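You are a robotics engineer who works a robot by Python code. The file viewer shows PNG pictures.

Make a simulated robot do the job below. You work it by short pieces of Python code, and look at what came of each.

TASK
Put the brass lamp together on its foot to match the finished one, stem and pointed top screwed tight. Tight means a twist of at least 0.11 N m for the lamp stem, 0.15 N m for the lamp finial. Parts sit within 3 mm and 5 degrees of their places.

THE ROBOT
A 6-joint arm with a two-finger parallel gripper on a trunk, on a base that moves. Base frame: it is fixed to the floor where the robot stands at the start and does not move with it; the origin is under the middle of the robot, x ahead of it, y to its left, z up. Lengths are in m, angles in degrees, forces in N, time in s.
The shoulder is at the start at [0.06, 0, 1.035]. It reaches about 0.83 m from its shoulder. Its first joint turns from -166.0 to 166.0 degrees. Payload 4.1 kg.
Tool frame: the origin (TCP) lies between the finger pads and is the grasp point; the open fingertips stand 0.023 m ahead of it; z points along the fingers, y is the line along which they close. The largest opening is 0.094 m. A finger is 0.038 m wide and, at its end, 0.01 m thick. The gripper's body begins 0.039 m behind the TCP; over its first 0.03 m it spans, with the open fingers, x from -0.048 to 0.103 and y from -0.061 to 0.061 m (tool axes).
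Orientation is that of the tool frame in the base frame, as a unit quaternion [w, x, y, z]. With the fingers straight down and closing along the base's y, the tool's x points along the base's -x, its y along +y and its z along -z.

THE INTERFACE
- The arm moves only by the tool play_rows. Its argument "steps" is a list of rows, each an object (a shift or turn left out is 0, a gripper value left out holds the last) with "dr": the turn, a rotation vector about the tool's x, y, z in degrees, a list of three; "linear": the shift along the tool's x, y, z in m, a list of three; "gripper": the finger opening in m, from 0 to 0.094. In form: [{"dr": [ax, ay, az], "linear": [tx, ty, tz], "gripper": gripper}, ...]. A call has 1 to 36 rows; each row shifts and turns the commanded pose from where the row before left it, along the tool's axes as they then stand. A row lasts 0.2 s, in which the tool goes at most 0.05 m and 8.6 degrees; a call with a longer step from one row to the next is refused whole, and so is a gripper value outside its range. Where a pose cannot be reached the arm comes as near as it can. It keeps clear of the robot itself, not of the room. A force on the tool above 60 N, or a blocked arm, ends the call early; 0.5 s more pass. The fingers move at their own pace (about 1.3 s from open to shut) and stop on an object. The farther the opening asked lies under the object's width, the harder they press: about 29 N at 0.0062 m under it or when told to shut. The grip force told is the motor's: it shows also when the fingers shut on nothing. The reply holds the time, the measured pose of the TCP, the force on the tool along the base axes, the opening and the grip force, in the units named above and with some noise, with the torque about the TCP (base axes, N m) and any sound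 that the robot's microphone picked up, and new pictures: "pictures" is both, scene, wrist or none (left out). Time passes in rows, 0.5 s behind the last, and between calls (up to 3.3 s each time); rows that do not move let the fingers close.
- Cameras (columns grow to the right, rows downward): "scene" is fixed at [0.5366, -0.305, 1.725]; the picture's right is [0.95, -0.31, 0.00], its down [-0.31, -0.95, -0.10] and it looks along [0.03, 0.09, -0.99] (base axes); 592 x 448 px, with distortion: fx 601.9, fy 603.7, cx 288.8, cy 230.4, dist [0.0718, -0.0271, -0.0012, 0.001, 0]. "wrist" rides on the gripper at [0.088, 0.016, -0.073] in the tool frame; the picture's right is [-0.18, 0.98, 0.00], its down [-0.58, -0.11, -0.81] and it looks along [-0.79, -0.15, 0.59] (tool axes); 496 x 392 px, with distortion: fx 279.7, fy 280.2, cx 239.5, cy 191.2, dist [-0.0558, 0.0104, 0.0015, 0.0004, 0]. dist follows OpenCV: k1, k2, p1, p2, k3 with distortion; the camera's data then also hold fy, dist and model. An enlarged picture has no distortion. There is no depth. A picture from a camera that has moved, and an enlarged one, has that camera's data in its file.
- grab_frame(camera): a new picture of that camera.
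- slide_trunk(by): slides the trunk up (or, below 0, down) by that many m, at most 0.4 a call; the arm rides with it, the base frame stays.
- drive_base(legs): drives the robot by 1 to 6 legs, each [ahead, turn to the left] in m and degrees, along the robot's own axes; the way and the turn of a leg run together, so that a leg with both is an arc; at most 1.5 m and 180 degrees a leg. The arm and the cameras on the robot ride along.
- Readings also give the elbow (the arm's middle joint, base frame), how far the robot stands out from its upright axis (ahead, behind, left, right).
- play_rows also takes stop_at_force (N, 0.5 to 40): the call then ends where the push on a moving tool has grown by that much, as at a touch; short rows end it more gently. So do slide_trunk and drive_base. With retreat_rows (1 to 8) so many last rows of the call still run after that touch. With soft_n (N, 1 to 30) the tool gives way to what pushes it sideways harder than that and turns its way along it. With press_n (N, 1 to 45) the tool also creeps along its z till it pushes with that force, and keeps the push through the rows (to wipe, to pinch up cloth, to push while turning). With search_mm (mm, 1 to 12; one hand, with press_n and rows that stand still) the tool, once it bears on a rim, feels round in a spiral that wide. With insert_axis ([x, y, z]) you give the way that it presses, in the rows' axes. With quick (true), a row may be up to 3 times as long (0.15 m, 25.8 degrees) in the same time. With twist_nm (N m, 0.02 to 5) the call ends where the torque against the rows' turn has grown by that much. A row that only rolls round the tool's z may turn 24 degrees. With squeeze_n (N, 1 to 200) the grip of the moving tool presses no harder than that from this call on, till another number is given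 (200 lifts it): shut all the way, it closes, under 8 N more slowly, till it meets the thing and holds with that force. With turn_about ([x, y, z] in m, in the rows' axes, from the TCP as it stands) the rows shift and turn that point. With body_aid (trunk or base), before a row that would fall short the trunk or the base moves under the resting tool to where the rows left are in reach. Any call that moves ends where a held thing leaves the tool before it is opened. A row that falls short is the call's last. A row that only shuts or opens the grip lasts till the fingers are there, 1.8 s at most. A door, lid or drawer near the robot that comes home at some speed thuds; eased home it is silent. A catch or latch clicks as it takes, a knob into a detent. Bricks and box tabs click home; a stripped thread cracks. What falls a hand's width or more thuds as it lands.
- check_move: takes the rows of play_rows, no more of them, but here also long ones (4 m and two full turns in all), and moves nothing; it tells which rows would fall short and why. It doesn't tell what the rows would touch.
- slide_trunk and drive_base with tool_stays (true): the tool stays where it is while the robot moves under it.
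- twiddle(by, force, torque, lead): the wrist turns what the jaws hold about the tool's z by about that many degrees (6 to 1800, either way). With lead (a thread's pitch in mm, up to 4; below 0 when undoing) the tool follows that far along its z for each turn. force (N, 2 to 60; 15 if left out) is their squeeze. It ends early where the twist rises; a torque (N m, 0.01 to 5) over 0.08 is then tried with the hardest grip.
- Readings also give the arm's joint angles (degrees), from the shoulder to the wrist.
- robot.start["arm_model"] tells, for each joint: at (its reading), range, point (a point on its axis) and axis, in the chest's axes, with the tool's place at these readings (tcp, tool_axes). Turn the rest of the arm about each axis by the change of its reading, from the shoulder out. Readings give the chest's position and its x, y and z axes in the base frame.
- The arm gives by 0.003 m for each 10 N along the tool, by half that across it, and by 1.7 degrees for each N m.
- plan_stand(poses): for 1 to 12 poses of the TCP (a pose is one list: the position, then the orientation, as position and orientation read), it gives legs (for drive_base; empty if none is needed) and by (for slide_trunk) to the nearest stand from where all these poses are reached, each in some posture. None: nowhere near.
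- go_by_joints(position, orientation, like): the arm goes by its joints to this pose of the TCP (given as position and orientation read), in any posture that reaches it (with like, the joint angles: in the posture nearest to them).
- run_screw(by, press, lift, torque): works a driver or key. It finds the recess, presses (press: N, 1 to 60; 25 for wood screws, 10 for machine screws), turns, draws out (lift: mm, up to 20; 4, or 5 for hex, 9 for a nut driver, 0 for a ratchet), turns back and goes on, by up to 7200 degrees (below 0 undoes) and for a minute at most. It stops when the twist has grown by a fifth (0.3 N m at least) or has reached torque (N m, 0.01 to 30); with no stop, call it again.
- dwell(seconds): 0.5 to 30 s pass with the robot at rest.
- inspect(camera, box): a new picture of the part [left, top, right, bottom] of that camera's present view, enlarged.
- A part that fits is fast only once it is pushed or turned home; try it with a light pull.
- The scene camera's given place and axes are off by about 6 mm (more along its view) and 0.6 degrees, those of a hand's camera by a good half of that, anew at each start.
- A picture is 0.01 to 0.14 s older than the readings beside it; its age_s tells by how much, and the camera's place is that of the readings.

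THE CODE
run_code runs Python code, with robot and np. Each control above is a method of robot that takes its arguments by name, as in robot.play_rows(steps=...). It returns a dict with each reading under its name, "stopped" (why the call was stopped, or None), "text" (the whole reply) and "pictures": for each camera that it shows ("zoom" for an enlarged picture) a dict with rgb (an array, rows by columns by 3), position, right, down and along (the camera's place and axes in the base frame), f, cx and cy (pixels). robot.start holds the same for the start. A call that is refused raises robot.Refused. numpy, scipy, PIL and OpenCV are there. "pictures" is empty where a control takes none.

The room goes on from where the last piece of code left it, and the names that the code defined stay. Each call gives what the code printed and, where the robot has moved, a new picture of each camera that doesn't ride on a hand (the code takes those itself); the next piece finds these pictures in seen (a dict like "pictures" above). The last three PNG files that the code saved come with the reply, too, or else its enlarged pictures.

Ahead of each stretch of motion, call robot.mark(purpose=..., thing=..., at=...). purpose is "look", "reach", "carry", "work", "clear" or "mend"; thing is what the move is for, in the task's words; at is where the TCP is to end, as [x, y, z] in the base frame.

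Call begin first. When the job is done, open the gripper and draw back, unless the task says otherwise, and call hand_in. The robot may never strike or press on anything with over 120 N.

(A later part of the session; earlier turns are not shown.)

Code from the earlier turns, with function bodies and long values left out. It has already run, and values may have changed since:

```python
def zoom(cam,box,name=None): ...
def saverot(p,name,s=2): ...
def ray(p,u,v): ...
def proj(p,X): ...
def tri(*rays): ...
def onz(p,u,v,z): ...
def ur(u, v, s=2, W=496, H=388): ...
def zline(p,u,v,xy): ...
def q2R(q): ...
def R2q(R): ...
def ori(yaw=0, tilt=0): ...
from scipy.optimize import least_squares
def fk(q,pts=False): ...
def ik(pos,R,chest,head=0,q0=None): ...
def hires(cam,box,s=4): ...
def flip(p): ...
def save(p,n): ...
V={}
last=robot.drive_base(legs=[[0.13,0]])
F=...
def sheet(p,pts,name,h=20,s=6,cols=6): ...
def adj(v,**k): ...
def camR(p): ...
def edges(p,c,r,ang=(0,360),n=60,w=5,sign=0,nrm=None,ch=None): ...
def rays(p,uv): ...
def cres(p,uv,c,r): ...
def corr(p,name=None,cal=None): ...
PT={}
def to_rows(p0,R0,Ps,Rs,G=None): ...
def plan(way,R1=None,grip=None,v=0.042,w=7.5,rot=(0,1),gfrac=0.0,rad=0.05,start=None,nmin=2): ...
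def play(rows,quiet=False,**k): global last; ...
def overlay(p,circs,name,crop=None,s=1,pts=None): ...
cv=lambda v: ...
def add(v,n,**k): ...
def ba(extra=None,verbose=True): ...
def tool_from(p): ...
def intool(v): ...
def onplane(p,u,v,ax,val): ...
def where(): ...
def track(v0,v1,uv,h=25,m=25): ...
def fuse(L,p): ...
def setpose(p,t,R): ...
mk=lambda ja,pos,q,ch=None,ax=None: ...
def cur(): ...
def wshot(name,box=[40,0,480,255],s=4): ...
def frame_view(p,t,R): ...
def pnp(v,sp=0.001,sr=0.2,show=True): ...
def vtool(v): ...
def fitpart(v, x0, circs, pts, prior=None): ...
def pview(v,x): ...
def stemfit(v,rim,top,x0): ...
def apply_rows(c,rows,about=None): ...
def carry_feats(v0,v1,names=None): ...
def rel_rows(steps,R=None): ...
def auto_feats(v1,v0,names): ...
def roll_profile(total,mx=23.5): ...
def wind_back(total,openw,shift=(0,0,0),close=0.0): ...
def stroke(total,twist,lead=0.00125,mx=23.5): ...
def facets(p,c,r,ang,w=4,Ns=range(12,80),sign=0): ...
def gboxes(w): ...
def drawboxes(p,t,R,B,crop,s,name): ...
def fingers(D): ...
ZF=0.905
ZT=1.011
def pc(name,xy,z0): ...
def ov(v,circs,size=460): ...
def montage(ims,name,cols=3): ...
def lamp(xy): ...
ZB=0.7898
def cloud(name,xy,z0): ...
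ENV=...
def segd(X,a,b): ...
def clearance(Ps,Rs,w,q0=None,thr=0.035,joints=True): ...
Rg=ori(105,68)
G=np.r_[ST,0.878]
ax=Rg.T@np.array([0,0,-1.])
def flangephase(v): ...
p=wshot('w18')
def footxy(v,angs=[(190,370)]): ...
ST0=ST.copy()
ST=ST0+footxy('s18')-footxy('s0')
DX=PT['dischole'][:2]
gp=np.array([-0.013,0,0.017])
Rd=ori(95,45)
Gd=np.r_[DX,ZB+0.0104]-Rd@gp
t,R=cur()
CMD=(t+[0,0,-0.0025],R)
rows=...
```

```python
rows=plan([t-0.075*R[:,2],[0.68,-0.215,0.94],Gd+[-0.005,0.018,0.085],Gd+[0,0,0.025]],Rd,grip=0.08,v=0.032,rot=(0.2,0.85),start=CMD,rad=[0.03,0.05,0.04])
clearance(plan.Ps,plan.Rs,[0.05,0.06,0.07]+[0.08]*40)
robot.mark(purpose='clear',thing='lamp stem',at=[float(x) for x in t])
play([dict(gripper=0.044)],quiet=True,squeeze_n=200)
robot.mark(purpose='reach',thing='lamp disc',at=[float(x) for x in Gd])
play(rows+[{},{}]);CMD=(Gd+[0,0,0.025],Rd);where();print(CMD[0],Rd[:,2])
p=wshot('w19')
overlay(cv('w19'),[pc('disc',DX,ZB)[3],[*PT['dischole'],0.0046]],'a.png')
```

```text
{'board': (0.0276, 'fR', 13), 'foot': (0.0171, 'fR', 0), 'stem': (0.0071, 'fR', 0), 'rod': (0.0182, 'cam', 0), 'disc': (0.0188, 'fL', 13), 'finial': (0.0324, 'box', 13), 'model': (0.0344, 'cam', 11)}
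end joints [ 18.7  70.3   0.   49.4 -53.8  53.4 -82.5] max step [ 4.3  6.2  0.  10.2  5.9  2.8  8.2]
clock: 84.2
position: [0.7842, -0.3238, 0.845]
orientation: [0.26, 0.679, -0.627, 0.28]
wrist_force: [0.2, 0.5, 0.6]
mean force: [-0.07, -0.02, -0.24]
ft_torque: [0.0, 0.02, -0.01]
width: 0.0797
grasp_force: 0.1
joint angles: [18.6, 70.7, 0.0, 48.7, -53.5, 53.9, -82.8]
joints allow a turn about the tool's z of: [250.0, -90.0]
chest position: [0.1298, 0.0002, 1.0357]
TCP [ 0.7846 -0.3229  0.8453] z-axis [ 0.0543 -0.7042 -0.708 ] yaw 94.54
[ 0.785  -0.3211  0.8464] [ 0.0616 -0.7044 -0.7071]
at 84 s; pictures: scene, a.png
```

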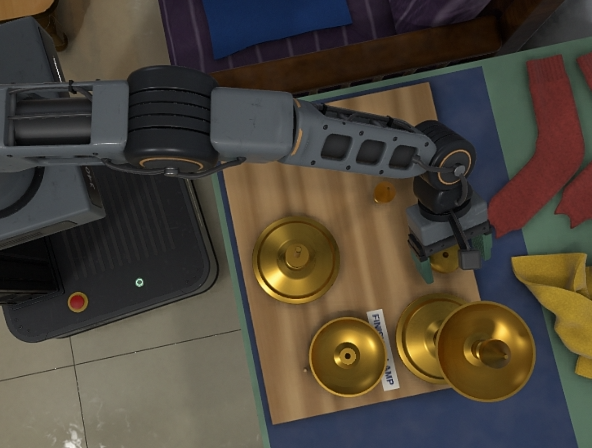

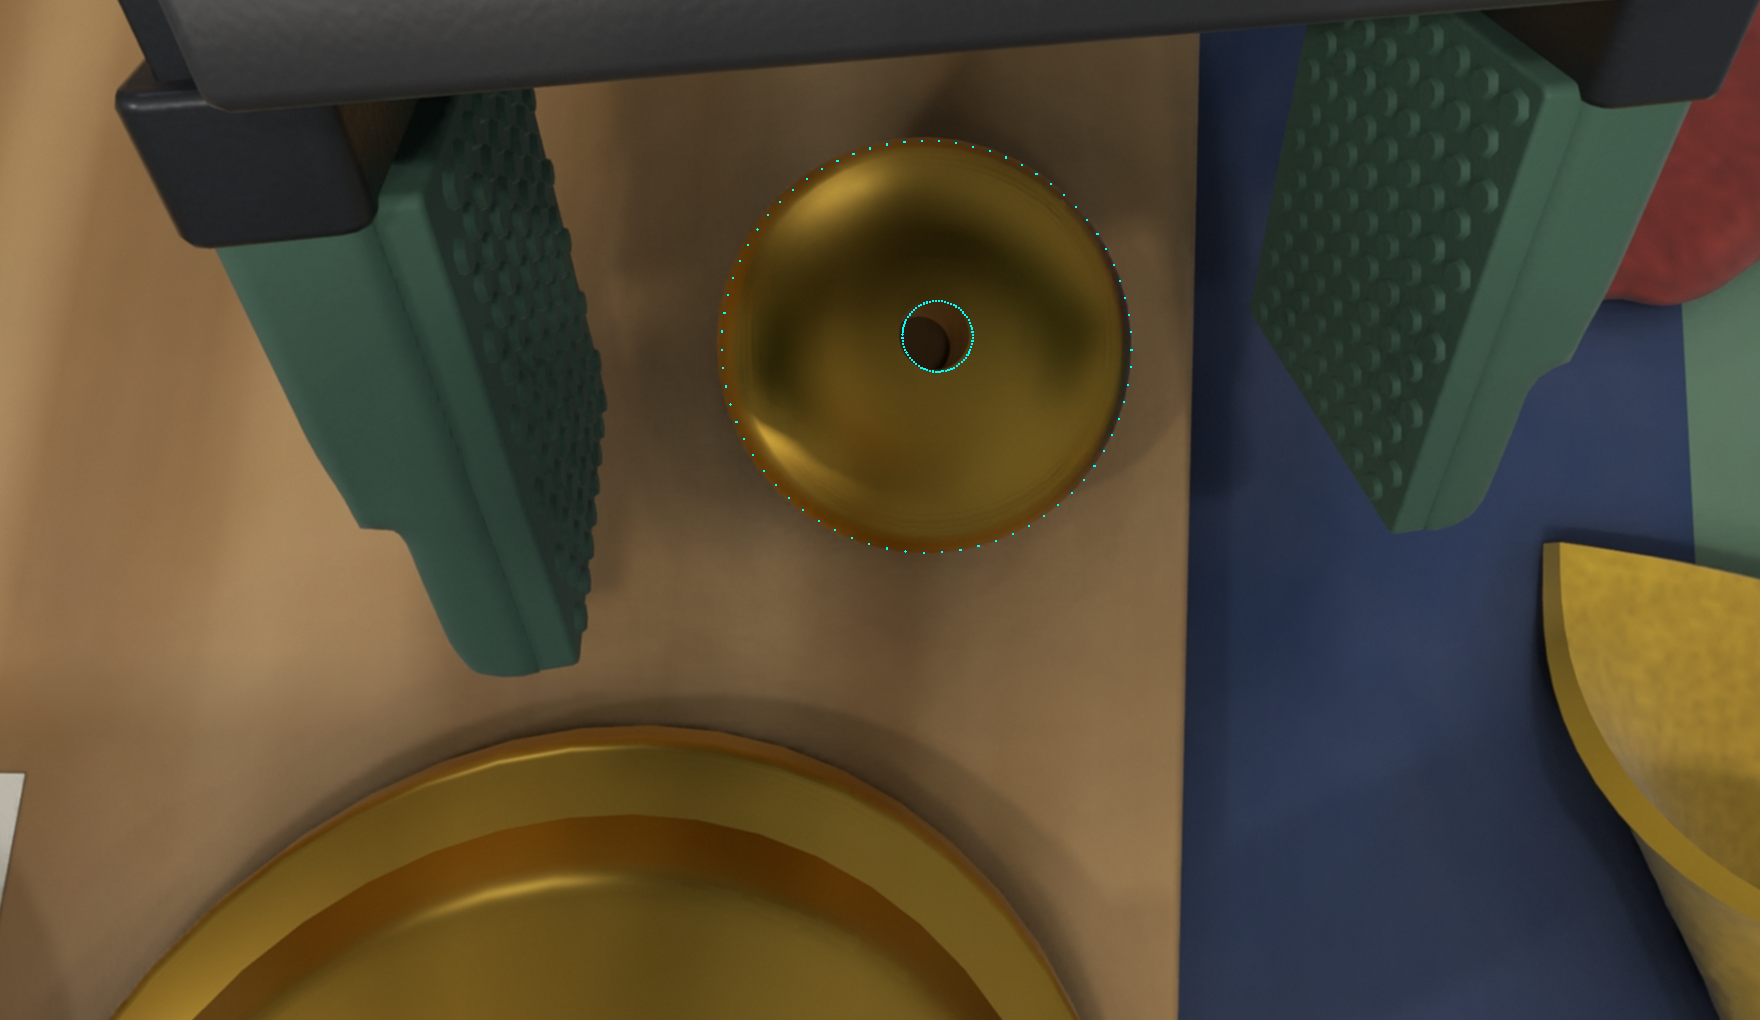

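```python
rows=plan([Gd+[0,0,0.012],Gd],Rd,grip=0.067,v=0.008,rad=0.01)
play(rows+[{}],stop_at_force=4);CMD=(Gd,Rd);where()
if not last['stopped']:
    play([dict(gripper=0.0),{},{}]);where()
p=wshot('w20')
overlay(cv('w20'),[pc('disc',DX,ZB)[3],[*PT['dischole'],0.0046]],'a.png')
```

```text
clock: 85.8
position: [0.7851, -0.3211, 0.8215]
orientation: [0.257, 0.68, -0.625, 0.284]
wrist_force: [0.1, -0.4, 1.1]
ft_torque: [0.01, -0.04, 0.02]
width: 0.0664
grasp_force: 0.0
joint angles: [18.5, 73.0, 0.0, 48.5, -55.1, 52.1, -80.3]
joints allow a turn about the tool's z of: [250.0, -90.0]
chest position: [0.1299, 0.0002, 1.0357]
TCP [ 0.7849 -0.321   0.8219] z-axis [ 0.0663 -0.7053 -0.7058] yaw 95.02
clock: 87.2
position: [0.785, -0.3211, 0.8216]
orientation: [0.257, 0.681, -0.625, 0.283]
wrist_force: [0.4, 0.5, 0.8]
mean force: [-0.05, 0.22, 0.27]
ft_torque: [-0.03, -0.04, -0.02]
width: 0.0557
grasp_force: 29.1
joint angles: [18.5, 73.1, 0.0, 48.3, -54.9, 52.3, -80.6]
joints allow a turn about the tool's z of: [250.0, -90.0]
chest position: [0.1298, 0.0001, 1.0357]
TCP [ 0.7846 -0.321   0.8218] z-axis [ 0.0639 -0.7045 -0.7068] yaw 95.0
at 87 s; pictures: scene, a.png
```

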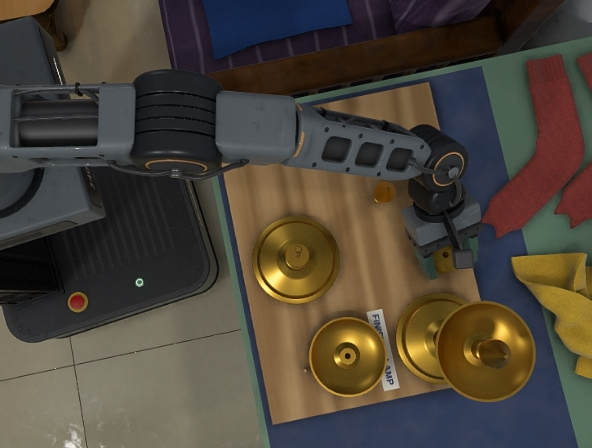

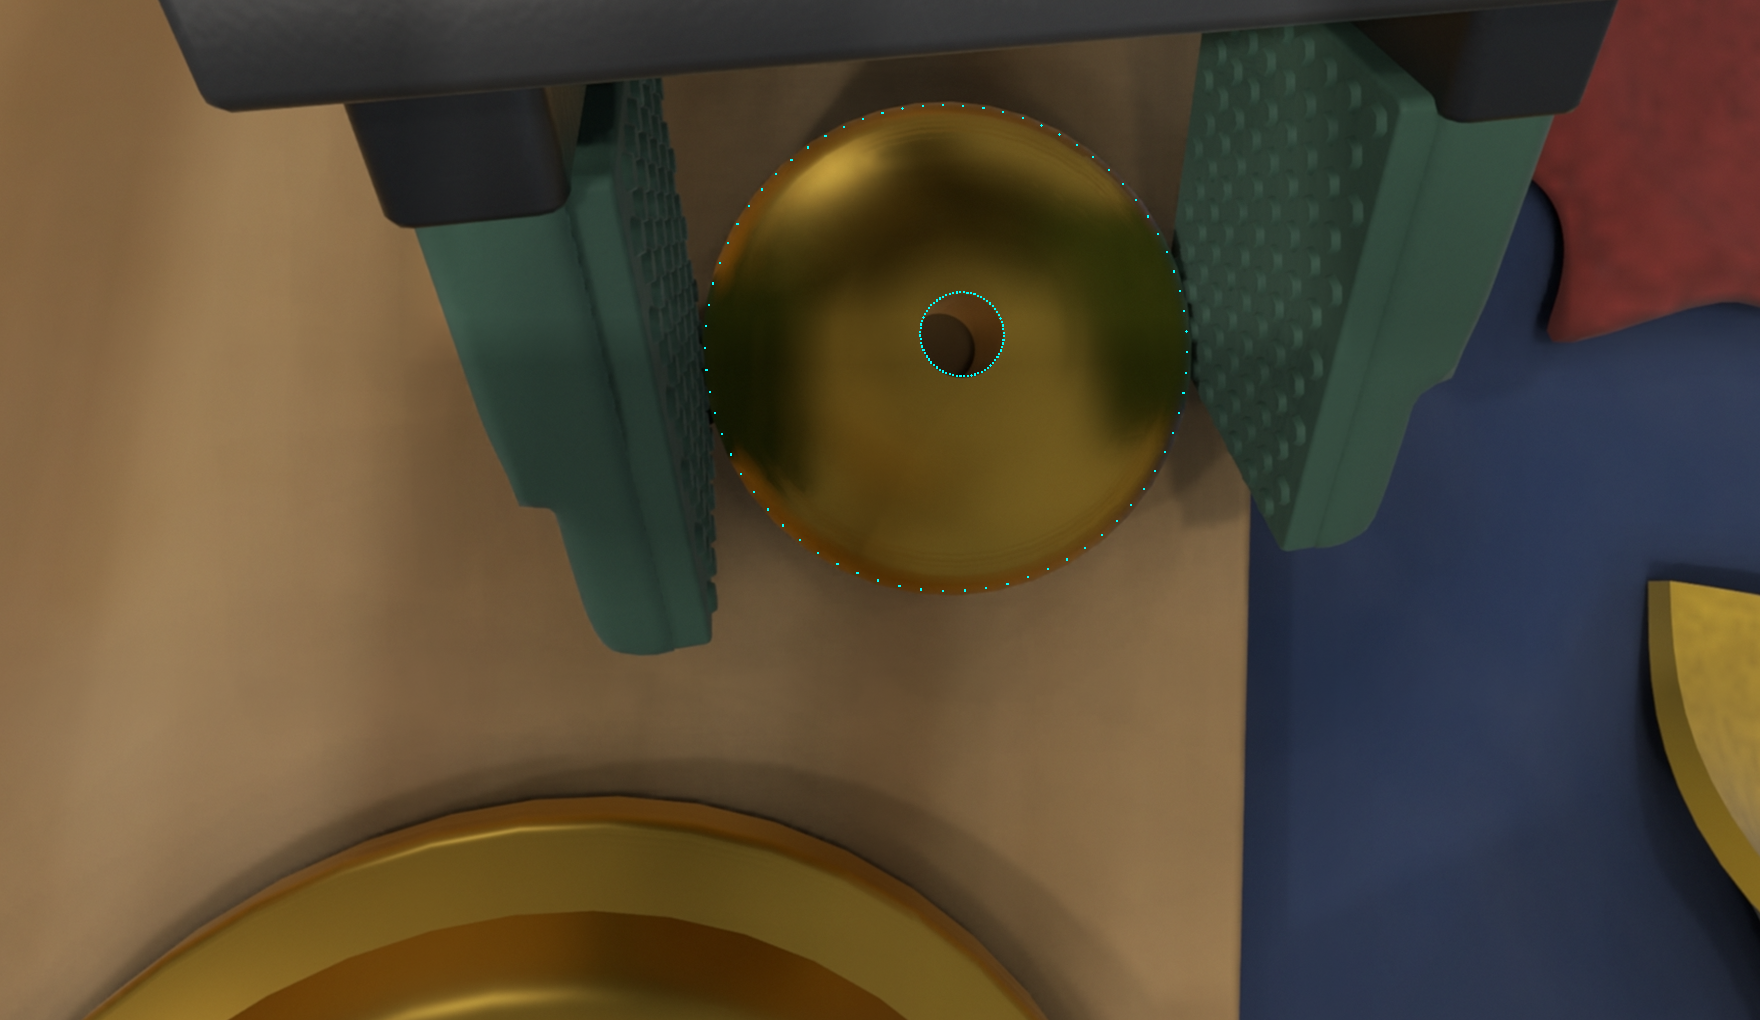

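```python
Hd=np.r_[ST,ZT+0.008+0.0104]-Rd@gp
robot.mark(purpose='carry',thing='lamp disc',at=[float(x) for x in np.r_[ST,ZF+0.0104]-Rd@gp])
L=Gd+[-0.004,0.004,0.03]
rows=plan([Gd+[0,0,0.02],L],Rd,v=0.014,rad=0.008,start=CMD)
play(rows);CMD=(L,Rd);where()
p=wshot('w21');save(p,'a.png')
print(track('w20','w21',(962,334),h=55,m=30))
```

```text
clock: 88.5
position: [0.7822, -0.3164, 0.8503]
orientation: [0.258, 0.681, -0.625, 0.281]
wrist_force: [-0.8, 0.2, -4.0]
ft_torque: [0.03, -0.03, -0.01]
width: 0.0557
grasp_force: 28.9
joint angles: [18.2, 68.0, 0.0, 52.8, -54.4, 52.9, -81.2]
joints allow a turn about the tool's z of: [250.0, -90.0]
chest position: [0.1301, 0.0001, 1.0357]
TCP [ 0.7814 -0.3163  0.8516] z-axis [ 0.0622 -0.7035 -0.708 ] yaw 94.99
[963.5878 334.1474]
at 88 s; pictures: scene, a.png
```

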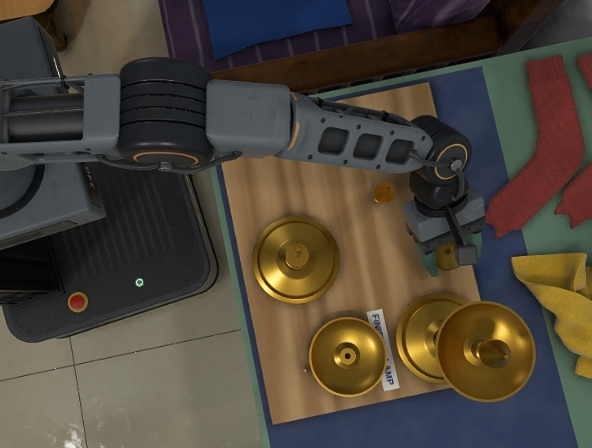

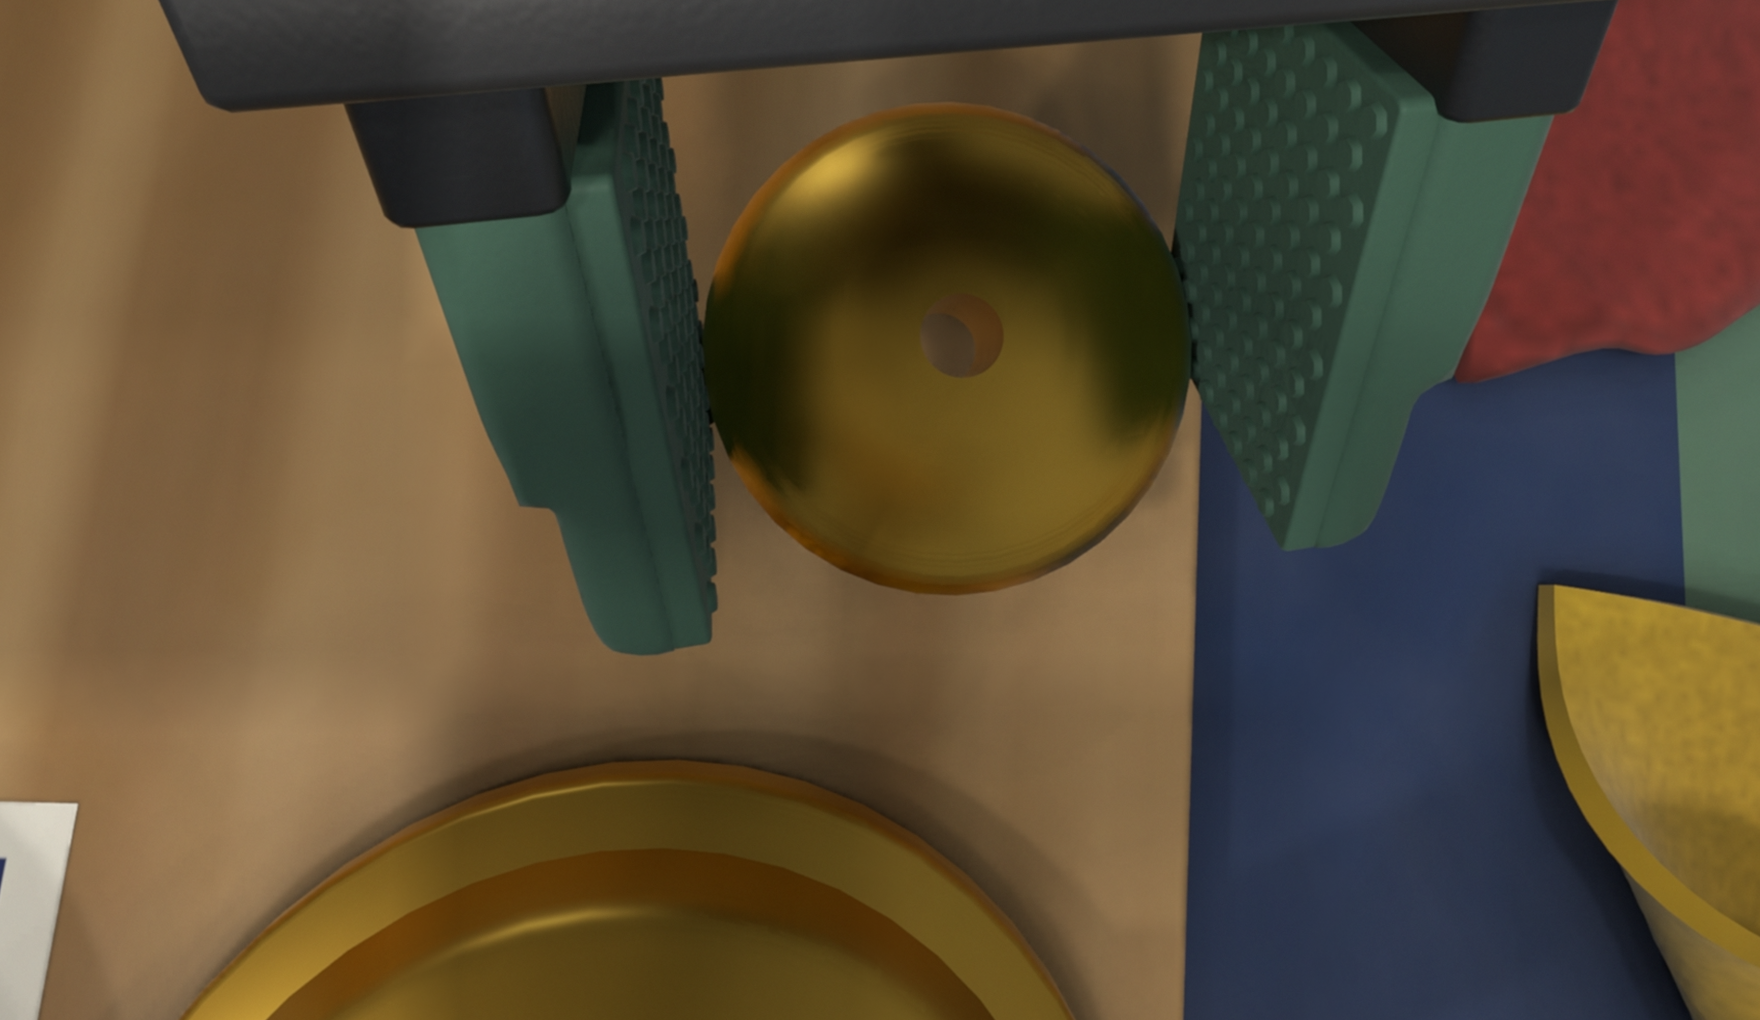

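```python
ENV.pop('disc')
from scipy.spatial import cKDTree
def heldclear(Ps,Rs,local):
    out={}
    for n,X in ENV.items():
        T=cKDTree(X);d=[T.query(local@R.T+t)[0].min() for t,R in zip(Ps,Rs)]
        if min(d)<0.04: out[n]=np.round(np.array(d)*1e3).astype(int).tolist()
    print('held',out)
loc=(cloud('disc',DX,ZB)[::5]-Gd)@Rd
rows=plan([[0.74,-0.28,0.97],[0.66,-0.262,1.072],Hd+[0,0,0.028],Hd],Rd,v=0.032,start=CMD,rad=[0.06,0.05,0.03])
q=clearance(plan.Ps,plan.Rs,0.057);heldclear(plan.Ps,plan.Rs,loc)
Sd=np.r_[ST,ZF+0.0104]-Rd@gp
clearance(np.linspace(Hd,Sd,12),[Rd]*12,0.057,q)
play(rows+[{},{},{}]);CMD=(Hd,Rd);where();print(Hd)
p=wshot('w22')
overlay(cv('w22'),[[*ST,ZT,0.003],[*ST,0.7995,0.06]],'a.png')
V['s22']=hires('scene',[255,205,345,300],6);save(V['s22'],'b.png')
```

```text
{'rod': (0.0267, 'fL', 13), 'finial': (0.029, 'box', 0)}
end joints [ 20.   10.4   0.  114.  -57.1  49.8 -78.4] max step [1.1 5.5 0.  6.6 2.2 2.3 3.2]
held {'board': [37, 58, 85, 112, 139, 165, 189, 213, 234, 248, 254, 254, 237, 229], 'rod': [198, 184, 168, 155, 142, 126, 109, 90, 71, 54, 40, 32, 18, 13]}
{'stem': (0.0128, 'fL', 11), 'rod': (0.0112, 'rail', 8)}
end joints [ 20.   23.4   0.  119.3 -73.4  42.  -55.2] max step [0.  1.4 0.  0.8 1.7 0.9 2.3]
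clock: 92.0
position: [0.5698, -0.2571, 1.0495]
orientation: [0.257, 0.681, -0.625, 0.282]
wrist_force: [-0.2, 0.0, -2.8]
mean force: [0.16, 0.3, -2.86]
ft_torque: [-0.01, 0.02, 0.01]
width: 0.0557
grasp_force: 28.7
joint angles: [19.8, 10.4, 0.0, 114.2, -57.3, 49.6, -78.1]
joints allow a turn about the tool's z of: [250.0, -90.0]
chest position: [0.13, 0.0001, 1.0357]
TCP [ 0.5683 -0.2573  1.0494] z-axis [ 0.0633 -0.7043 -0.7071] yaw 95.04
[ 0.5679 -0.2575  1.0506]
at 92 s; pictures: scene, a.png, b.png
```

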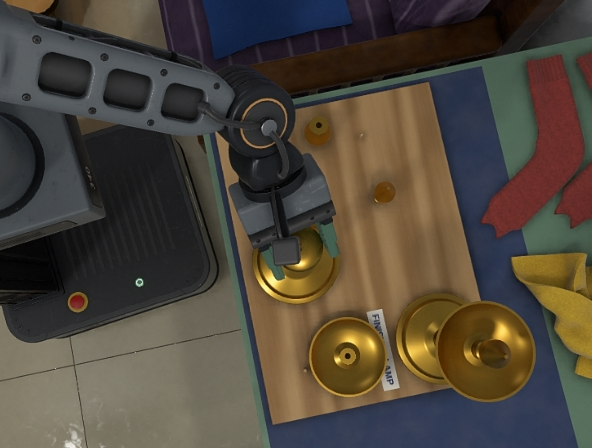

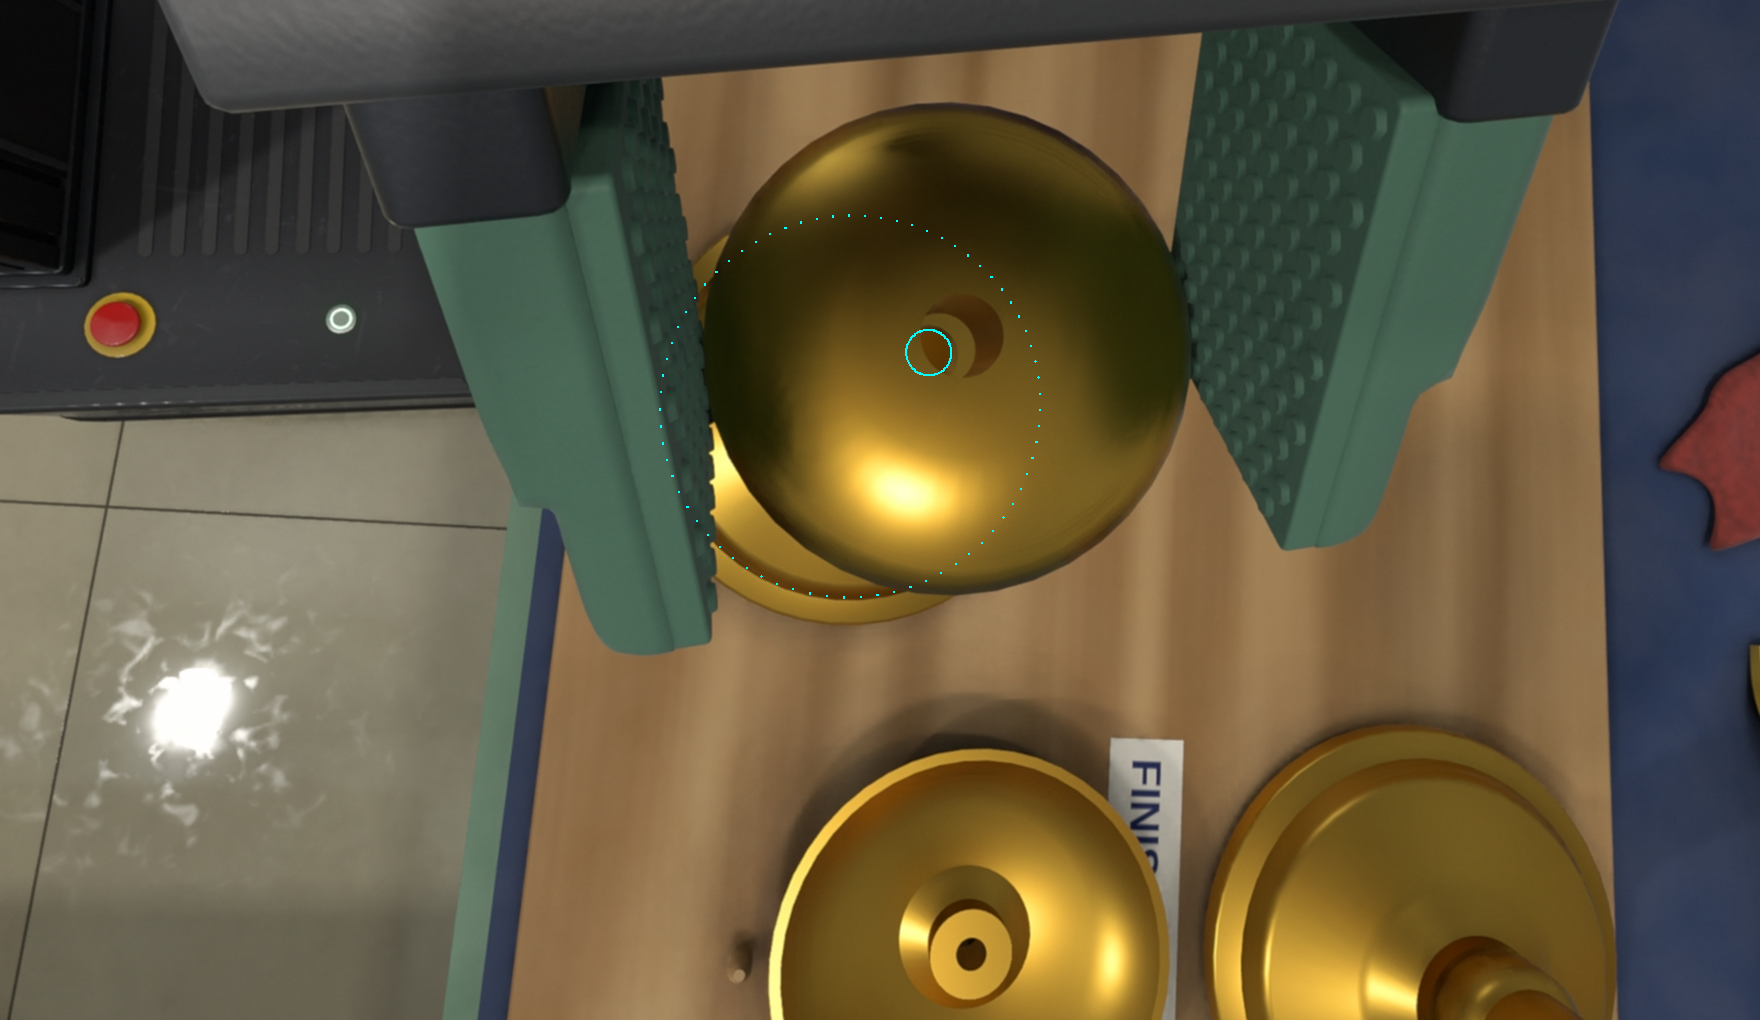

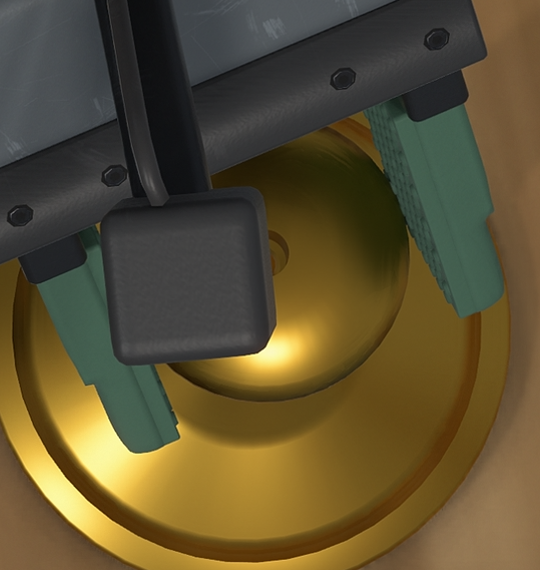

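```python
F['w22']=dict(bowlhole=(971,954),lab1=(1110.5,737.5),lab2=(1184,740),peg2=(738.5,975));pnp('w22')
t,R=vtool('w22');t0,R0=vtool('w20')
hole=R@(R0.T@(PT['dischole']-t0))+t
top=onz(cv('w22'),961.5,336,hole[2]);print(t,hole,top,ST)
q=dict(cv('w22'));q['rgb']=np.clip(q['rgb']*2.2,0,255).astype(np.uint8)
montage([overlay(q,[[*ST,ZT,0.003],[*top,0.0046],[top[0],top[1],top[2]-0.02,0.0046]],None,crop=(890,275,1020,405),s=6),overlay(q,[],None,crop=(890,275,1020,405),s=6)],'a.png',2)
```

```text
pnp w22 [-0.09 -0.08 -1.11] [ 0.09  0.06 -0.02] cost 1.1
[ 0.5682 -0.2574  1.0483] [ 0.5688 -0.2603  1.0363] [ 0.5687 -0.2605  1.0363] [ 0.5682 -0.2603]
at 92 s; pictures: a.png
```

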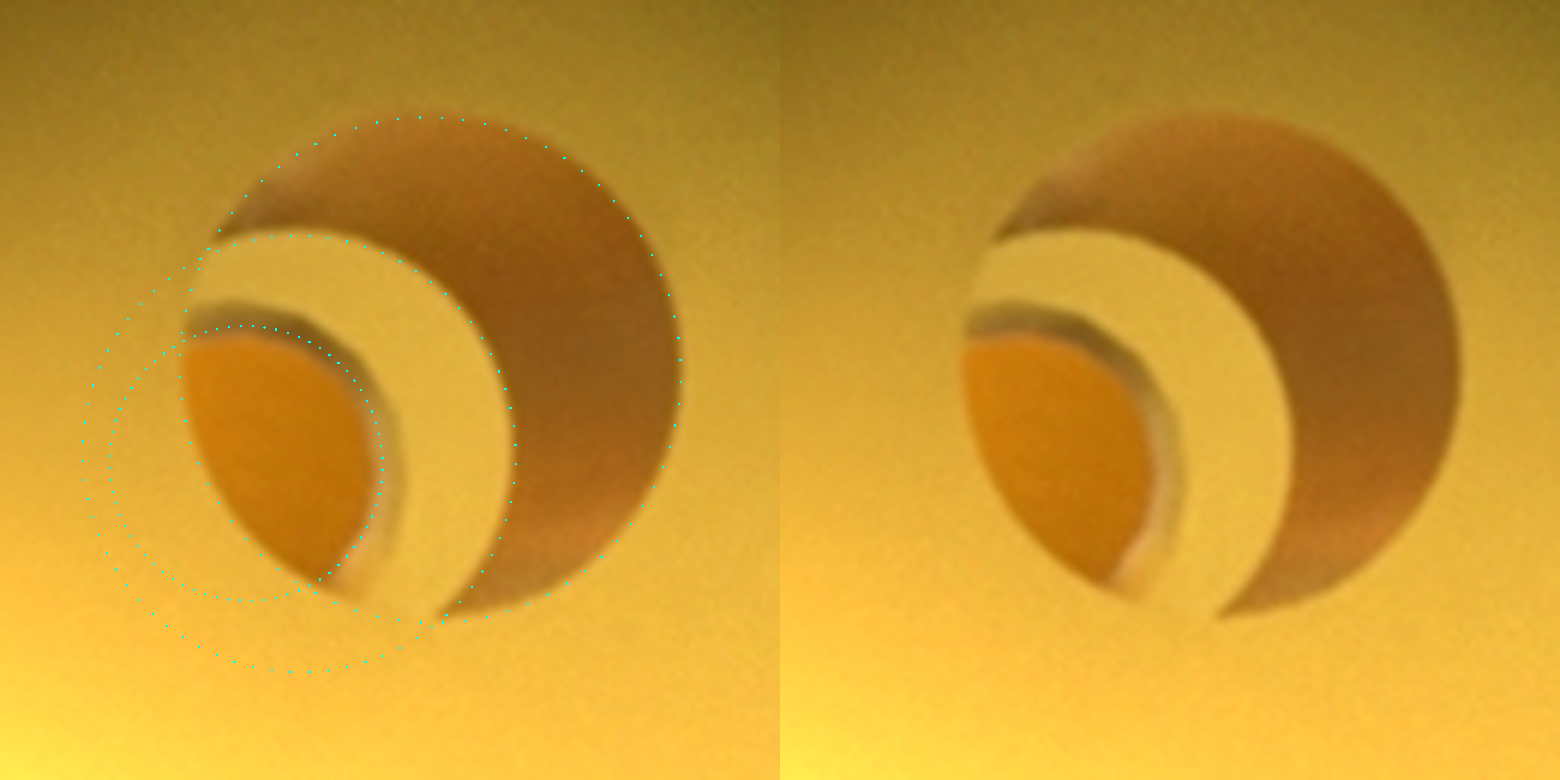

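```python
steps=[([-0.0006,0,-0.001],),([0,0,-0.002],),([0,0,-0.003],),([0,0,-0.003],),([0,0,-0.004],),([0,0,-0.004],),([0,0,-0.004],)]+[([0,0,-0.005],)]*17+[([0,0,-0.003],)]+[([0,0,-0.002],)]*5
play(rel_rows(steps),stop_at_force=5.5);where();print(Sd)
p=wshot('w23');save(p,'a.png')
```

```text
clock: 93.8
position: [0.5661, -0.2563, 1.0414]
orientation: [0.257, 0.681, -0.624, 0.284]
wrist_force: [0.0, -0.6, 0.6]
ft_torque: [-0.06, -0.01, -0.05]
width: 0.0557
grasp_force: 28.5
joint angles: [19.8, 10.7, 0.0, 115.2, -58.2, 48.8, -76.6]
joints allow a turn about the tool's z of: [250.0, -90.0]
chest position: [0.1298, 0.0002, 1.0357]
stopped in row 6: the force on the tool changed by as much as was asked; the commanded pose now lies on the row's line, as far along as the tool got
TCP [ 0.5658 -0.2565  1.0422] z-axis [ 0.0656 -0.7042 -0.707 ] yaw 95.08
[ 0.5679 -0.2575  0.9366]
at 94 s; pictures: scene, a.png
```

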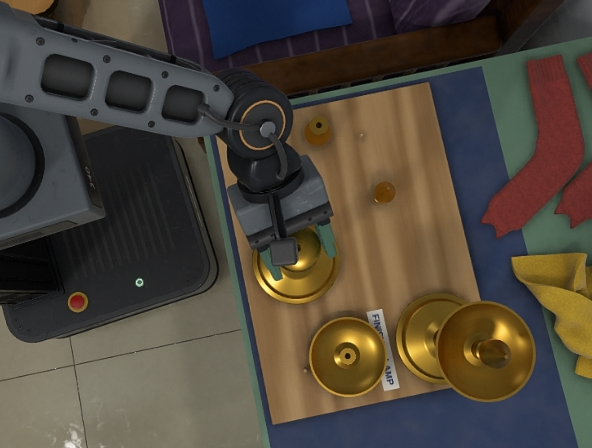

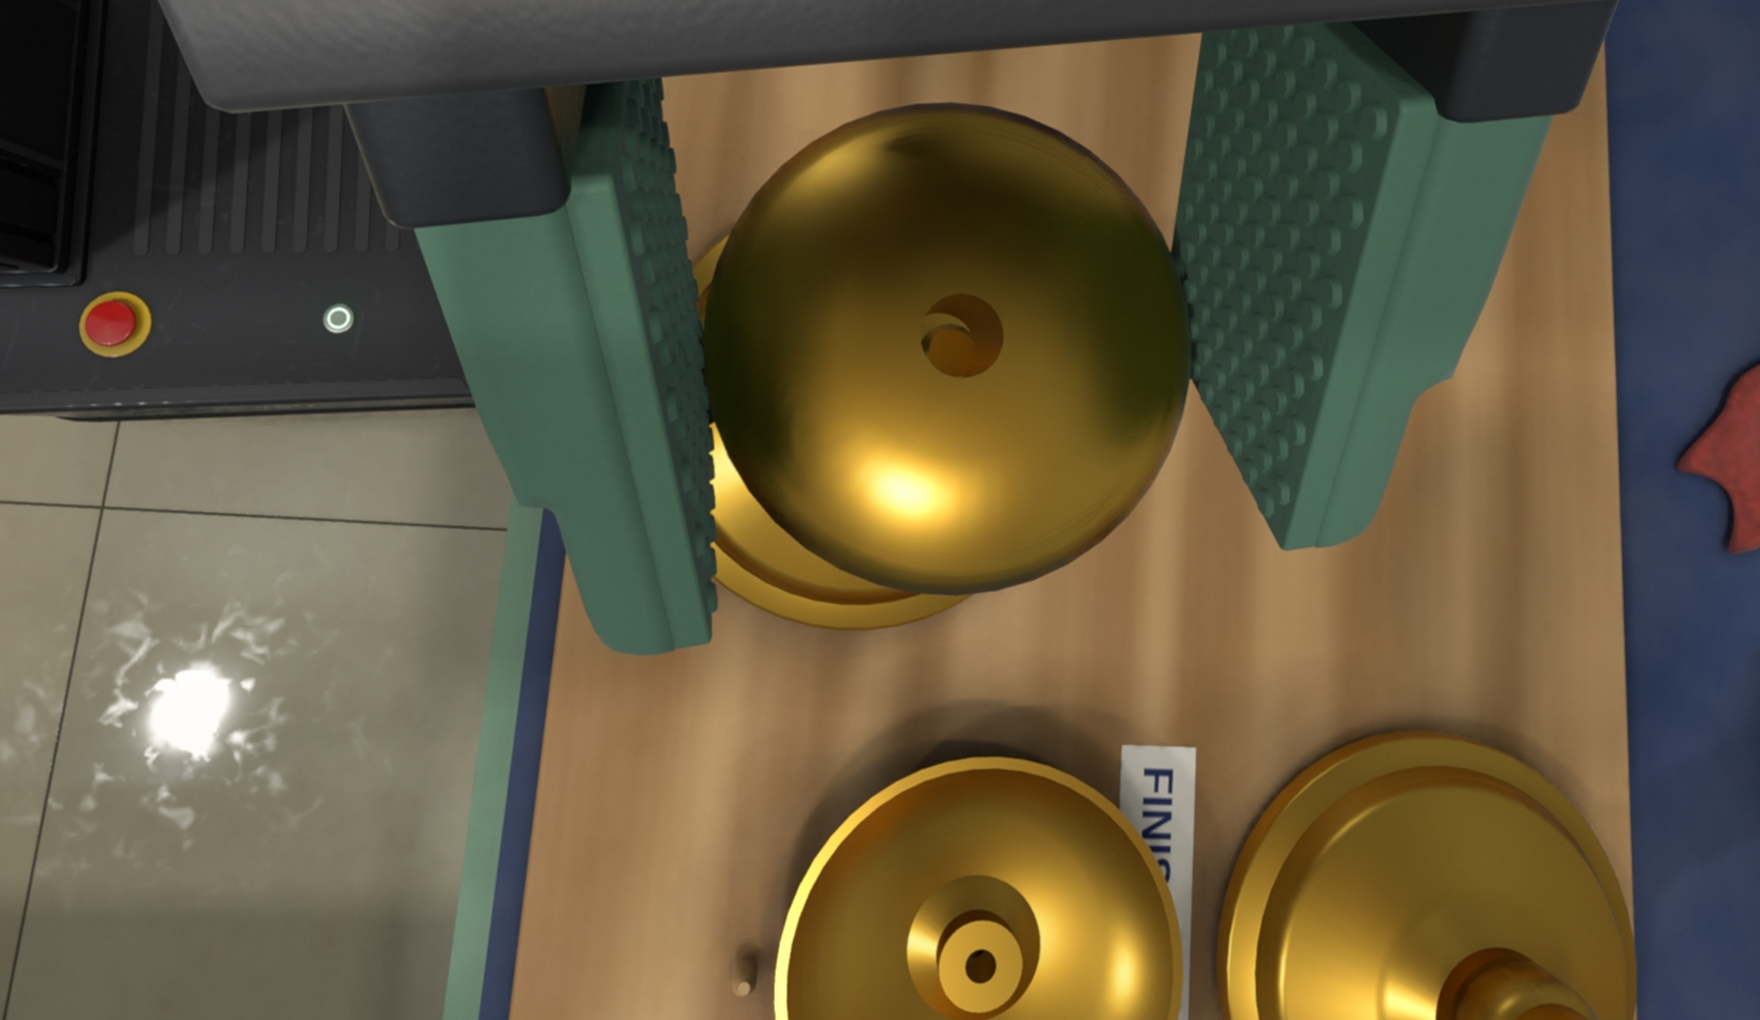

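```python
auto_feats('w23','w22',['bowlhole','lab1','lab2','peg2']);pnp('w23')
t,R=vtool('w23')
hole=R@(R0.T@(PT['dischole']-t0))+t
top=onz(cv('w23'),961.5,335.5,hole[2]);print(t,hole,top,ST)
q=dict(cv('w23'));q['rgb']=np.clip(q['rgb']*2.2,0,255).astype(np.uint8)
montage([overlay(q,[[*ST,ZT,0.003],[*top,0.0046],[top[0],top[1],top[2]-0.02,0.0046]],None,crop=(890,275,1020,405),s=6),overlay(q,[],None,crop=(890,275,1020,405),s=6)],'a.png',2)
ch=np.array(last['chest position'])
for dz in (0,-0.008,-0.02): print(ik(Hd+[-0.0006,0,dz],Rd,ch,0.08,last['joint angles']))
```

```text
['bowlhole', 'lab1', 'lab2', 'peg2']
pnp w23 [-0.06 -0.2  -0.89] [ 0.04  0.06 -0.02] cost 0.8
[ 0.5657 -0.2567  1.0413] [ 0.5664 -0.2596  1.0294] [ 0.5663 -0.2598  1.0294] [ 0.5682 -0.2603]
(array([ 20. ,  10.3,   0. , 114.1, -57.1,  49.8, -78.4]), 0.0)
(array([ 20. ,  11.1,   0. , 114.7, -58.1,  49.1, -76.9]), 0.0)
(array([ 20. ,  12.2,   0. , 115.5, -59.6,  48. , -74.7]), 0.0)
at 94 s; pictures: a.png
```

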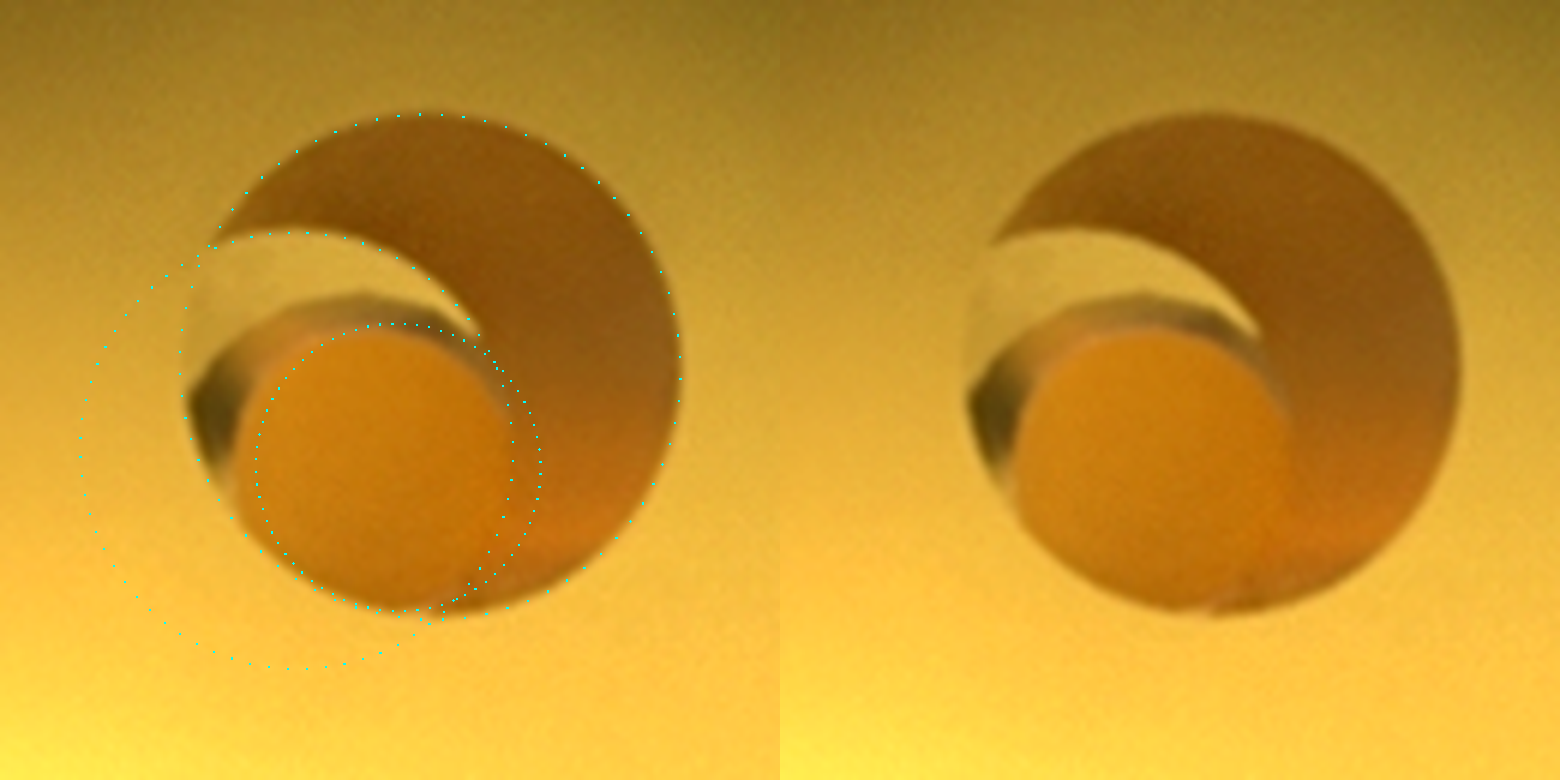

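```python
steps=[([0.0011,-0.0005,0.0006],),([0,0,0],),([0,0,-0.001],),([0,0,-0.002],),([0,0,-0.003],),([0,0,-0.004],),([0,0,-0.004],)]+[([0,0,-0.005],)]*17+[([0,0,-0.003],)]+[([0,0,-0.002],)]*5
play(rel_rows(steps),stop_at_force=5.5);where();print(Sd)
p=wshot('w24');save(p,'a.png')
```

```text
clock: 96.1
position: [0.5676, -0.2571, 1.0267]
orientation: [0.258, 0.681, -0.624, 0.283]
wrist_force: [-0.4, -0.4, -1.8]
ft_torque: [0.03, -0.03, 0.02]
width: 0.0557
grasp_force: 29.3
joint angles: [19.9, 12.4, 0.0, 115.7, -59.9, 47.7, -74.2]
joints allow a turn about the tool's z of: [240.0, -90.0]
chest position: [0.13, 0.0001, 1.0357]
stopped in row 9: the force on the tool changed by as much as was asked; the commanded pose now lies on the row's line, as far along as the tool got
TCP [ 0.5675 -0.2576  1.0277] z-axis [ 0.0639 -0.7043 -0.707 ] yaw 95.09
[ 0.5679 -0.2575  0.9366]
at 96 s; pictures: scene, a.png
```

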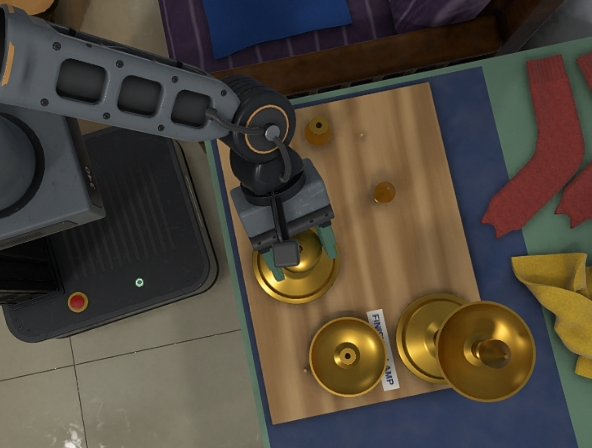

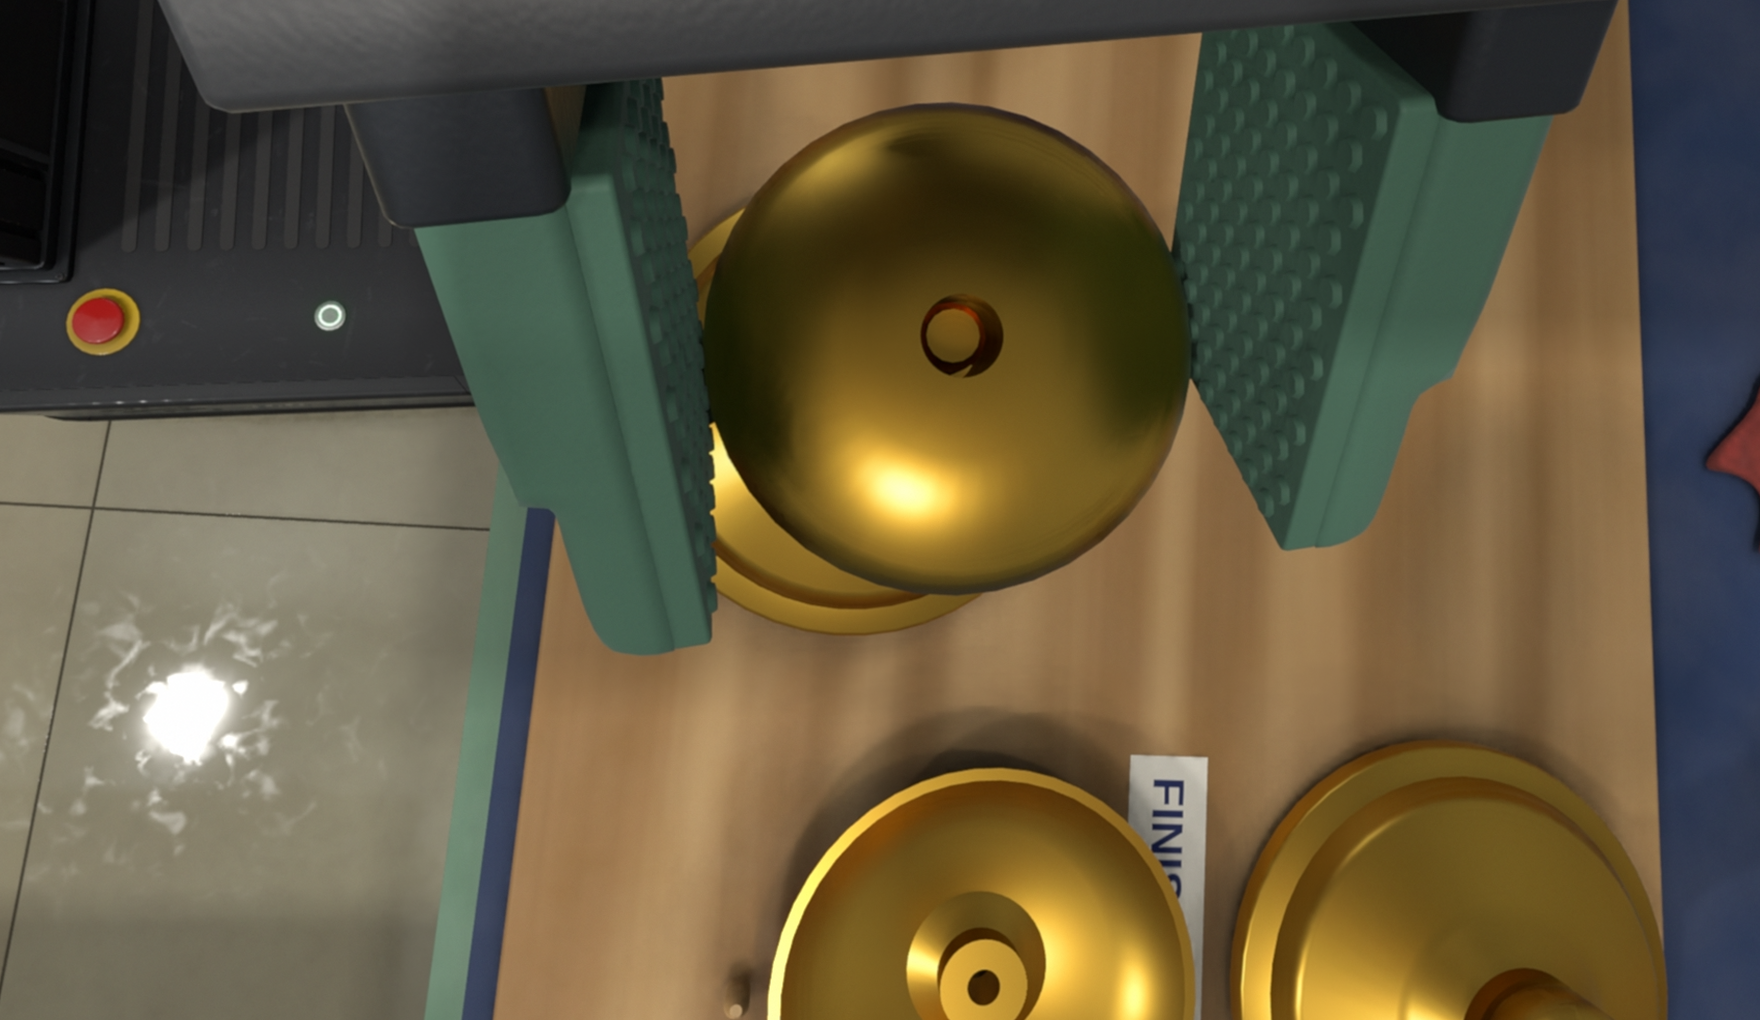

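```python
def circfit(p,c,r,w=5,sign=0,ang=(0,360),free='xyr'):
    c=np.array(c,float)
    for w_ in (w,3):
        e=edges(p,c,r,w=w_,n=90,sign=sign,ang=ang)
        if free=='xyr':
            s=least_squares(lambda x:cres(p,e,np.r_[x[:2],c[2]],x[2]),np.r_[c[:2],r],loss='cauchy',f_scale=0.5,x_scale=1e-3);c[:2]=s.x[:2];r=s.x[2]
        else:
            s=least_squares(lambda x:cres(p,e,x,r),c,loss='cauchy',f_scale=0.5,x_scale=1e-3);c=s.x
    return c,r
auto_feats('w24','w23',['bowlhole','lab1','lab2','peg2']);pnp('w24')
t,R=vtool('w24')
hole=R@(R0.T@(PT['dischole']-t0))+t
top,rh=circfit(cv('w24'),onz(cv('w24'),961.5,335.5,hole[2]),0.0046,sign=1)
tip,rt=circfit(cv('w24'),onz(cv('w24'),953,335,ZT),0.003,sign=-1)
print(t,top,rh,tip,rt,'tip-top',(tip-top)*1e3)
q=dict(cv('w24'));q['rgb']=np.clip(q['rgb']*2.2,0,255).astype(np.uint8)
montage([overlay(q,[[*tip,rt],[*top,rh]],None,crop=(890,275,1020,405),s=6),overlay(q,[],None,crop=(890,275,1020,405),s=6)],'a.png',2)
```

```text
['bowlhole', 'lab1', 'lab2', 'peg2']
pnp w24 [ 0.07 -0.03 -0.67] [ 0.05  0.02 -0.04] cost 0.5
[ 0.5676 -0.2576  1.027 ] [ 0.5681 -0.2607  1.0151] 0.004554350640561373 [ 0.5677 -0.2603  1.011 ] 0.0030165828339355767 tip-top [-0.4373  0.3818 -4.1014]
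at 96 s; pictures: a.png
```

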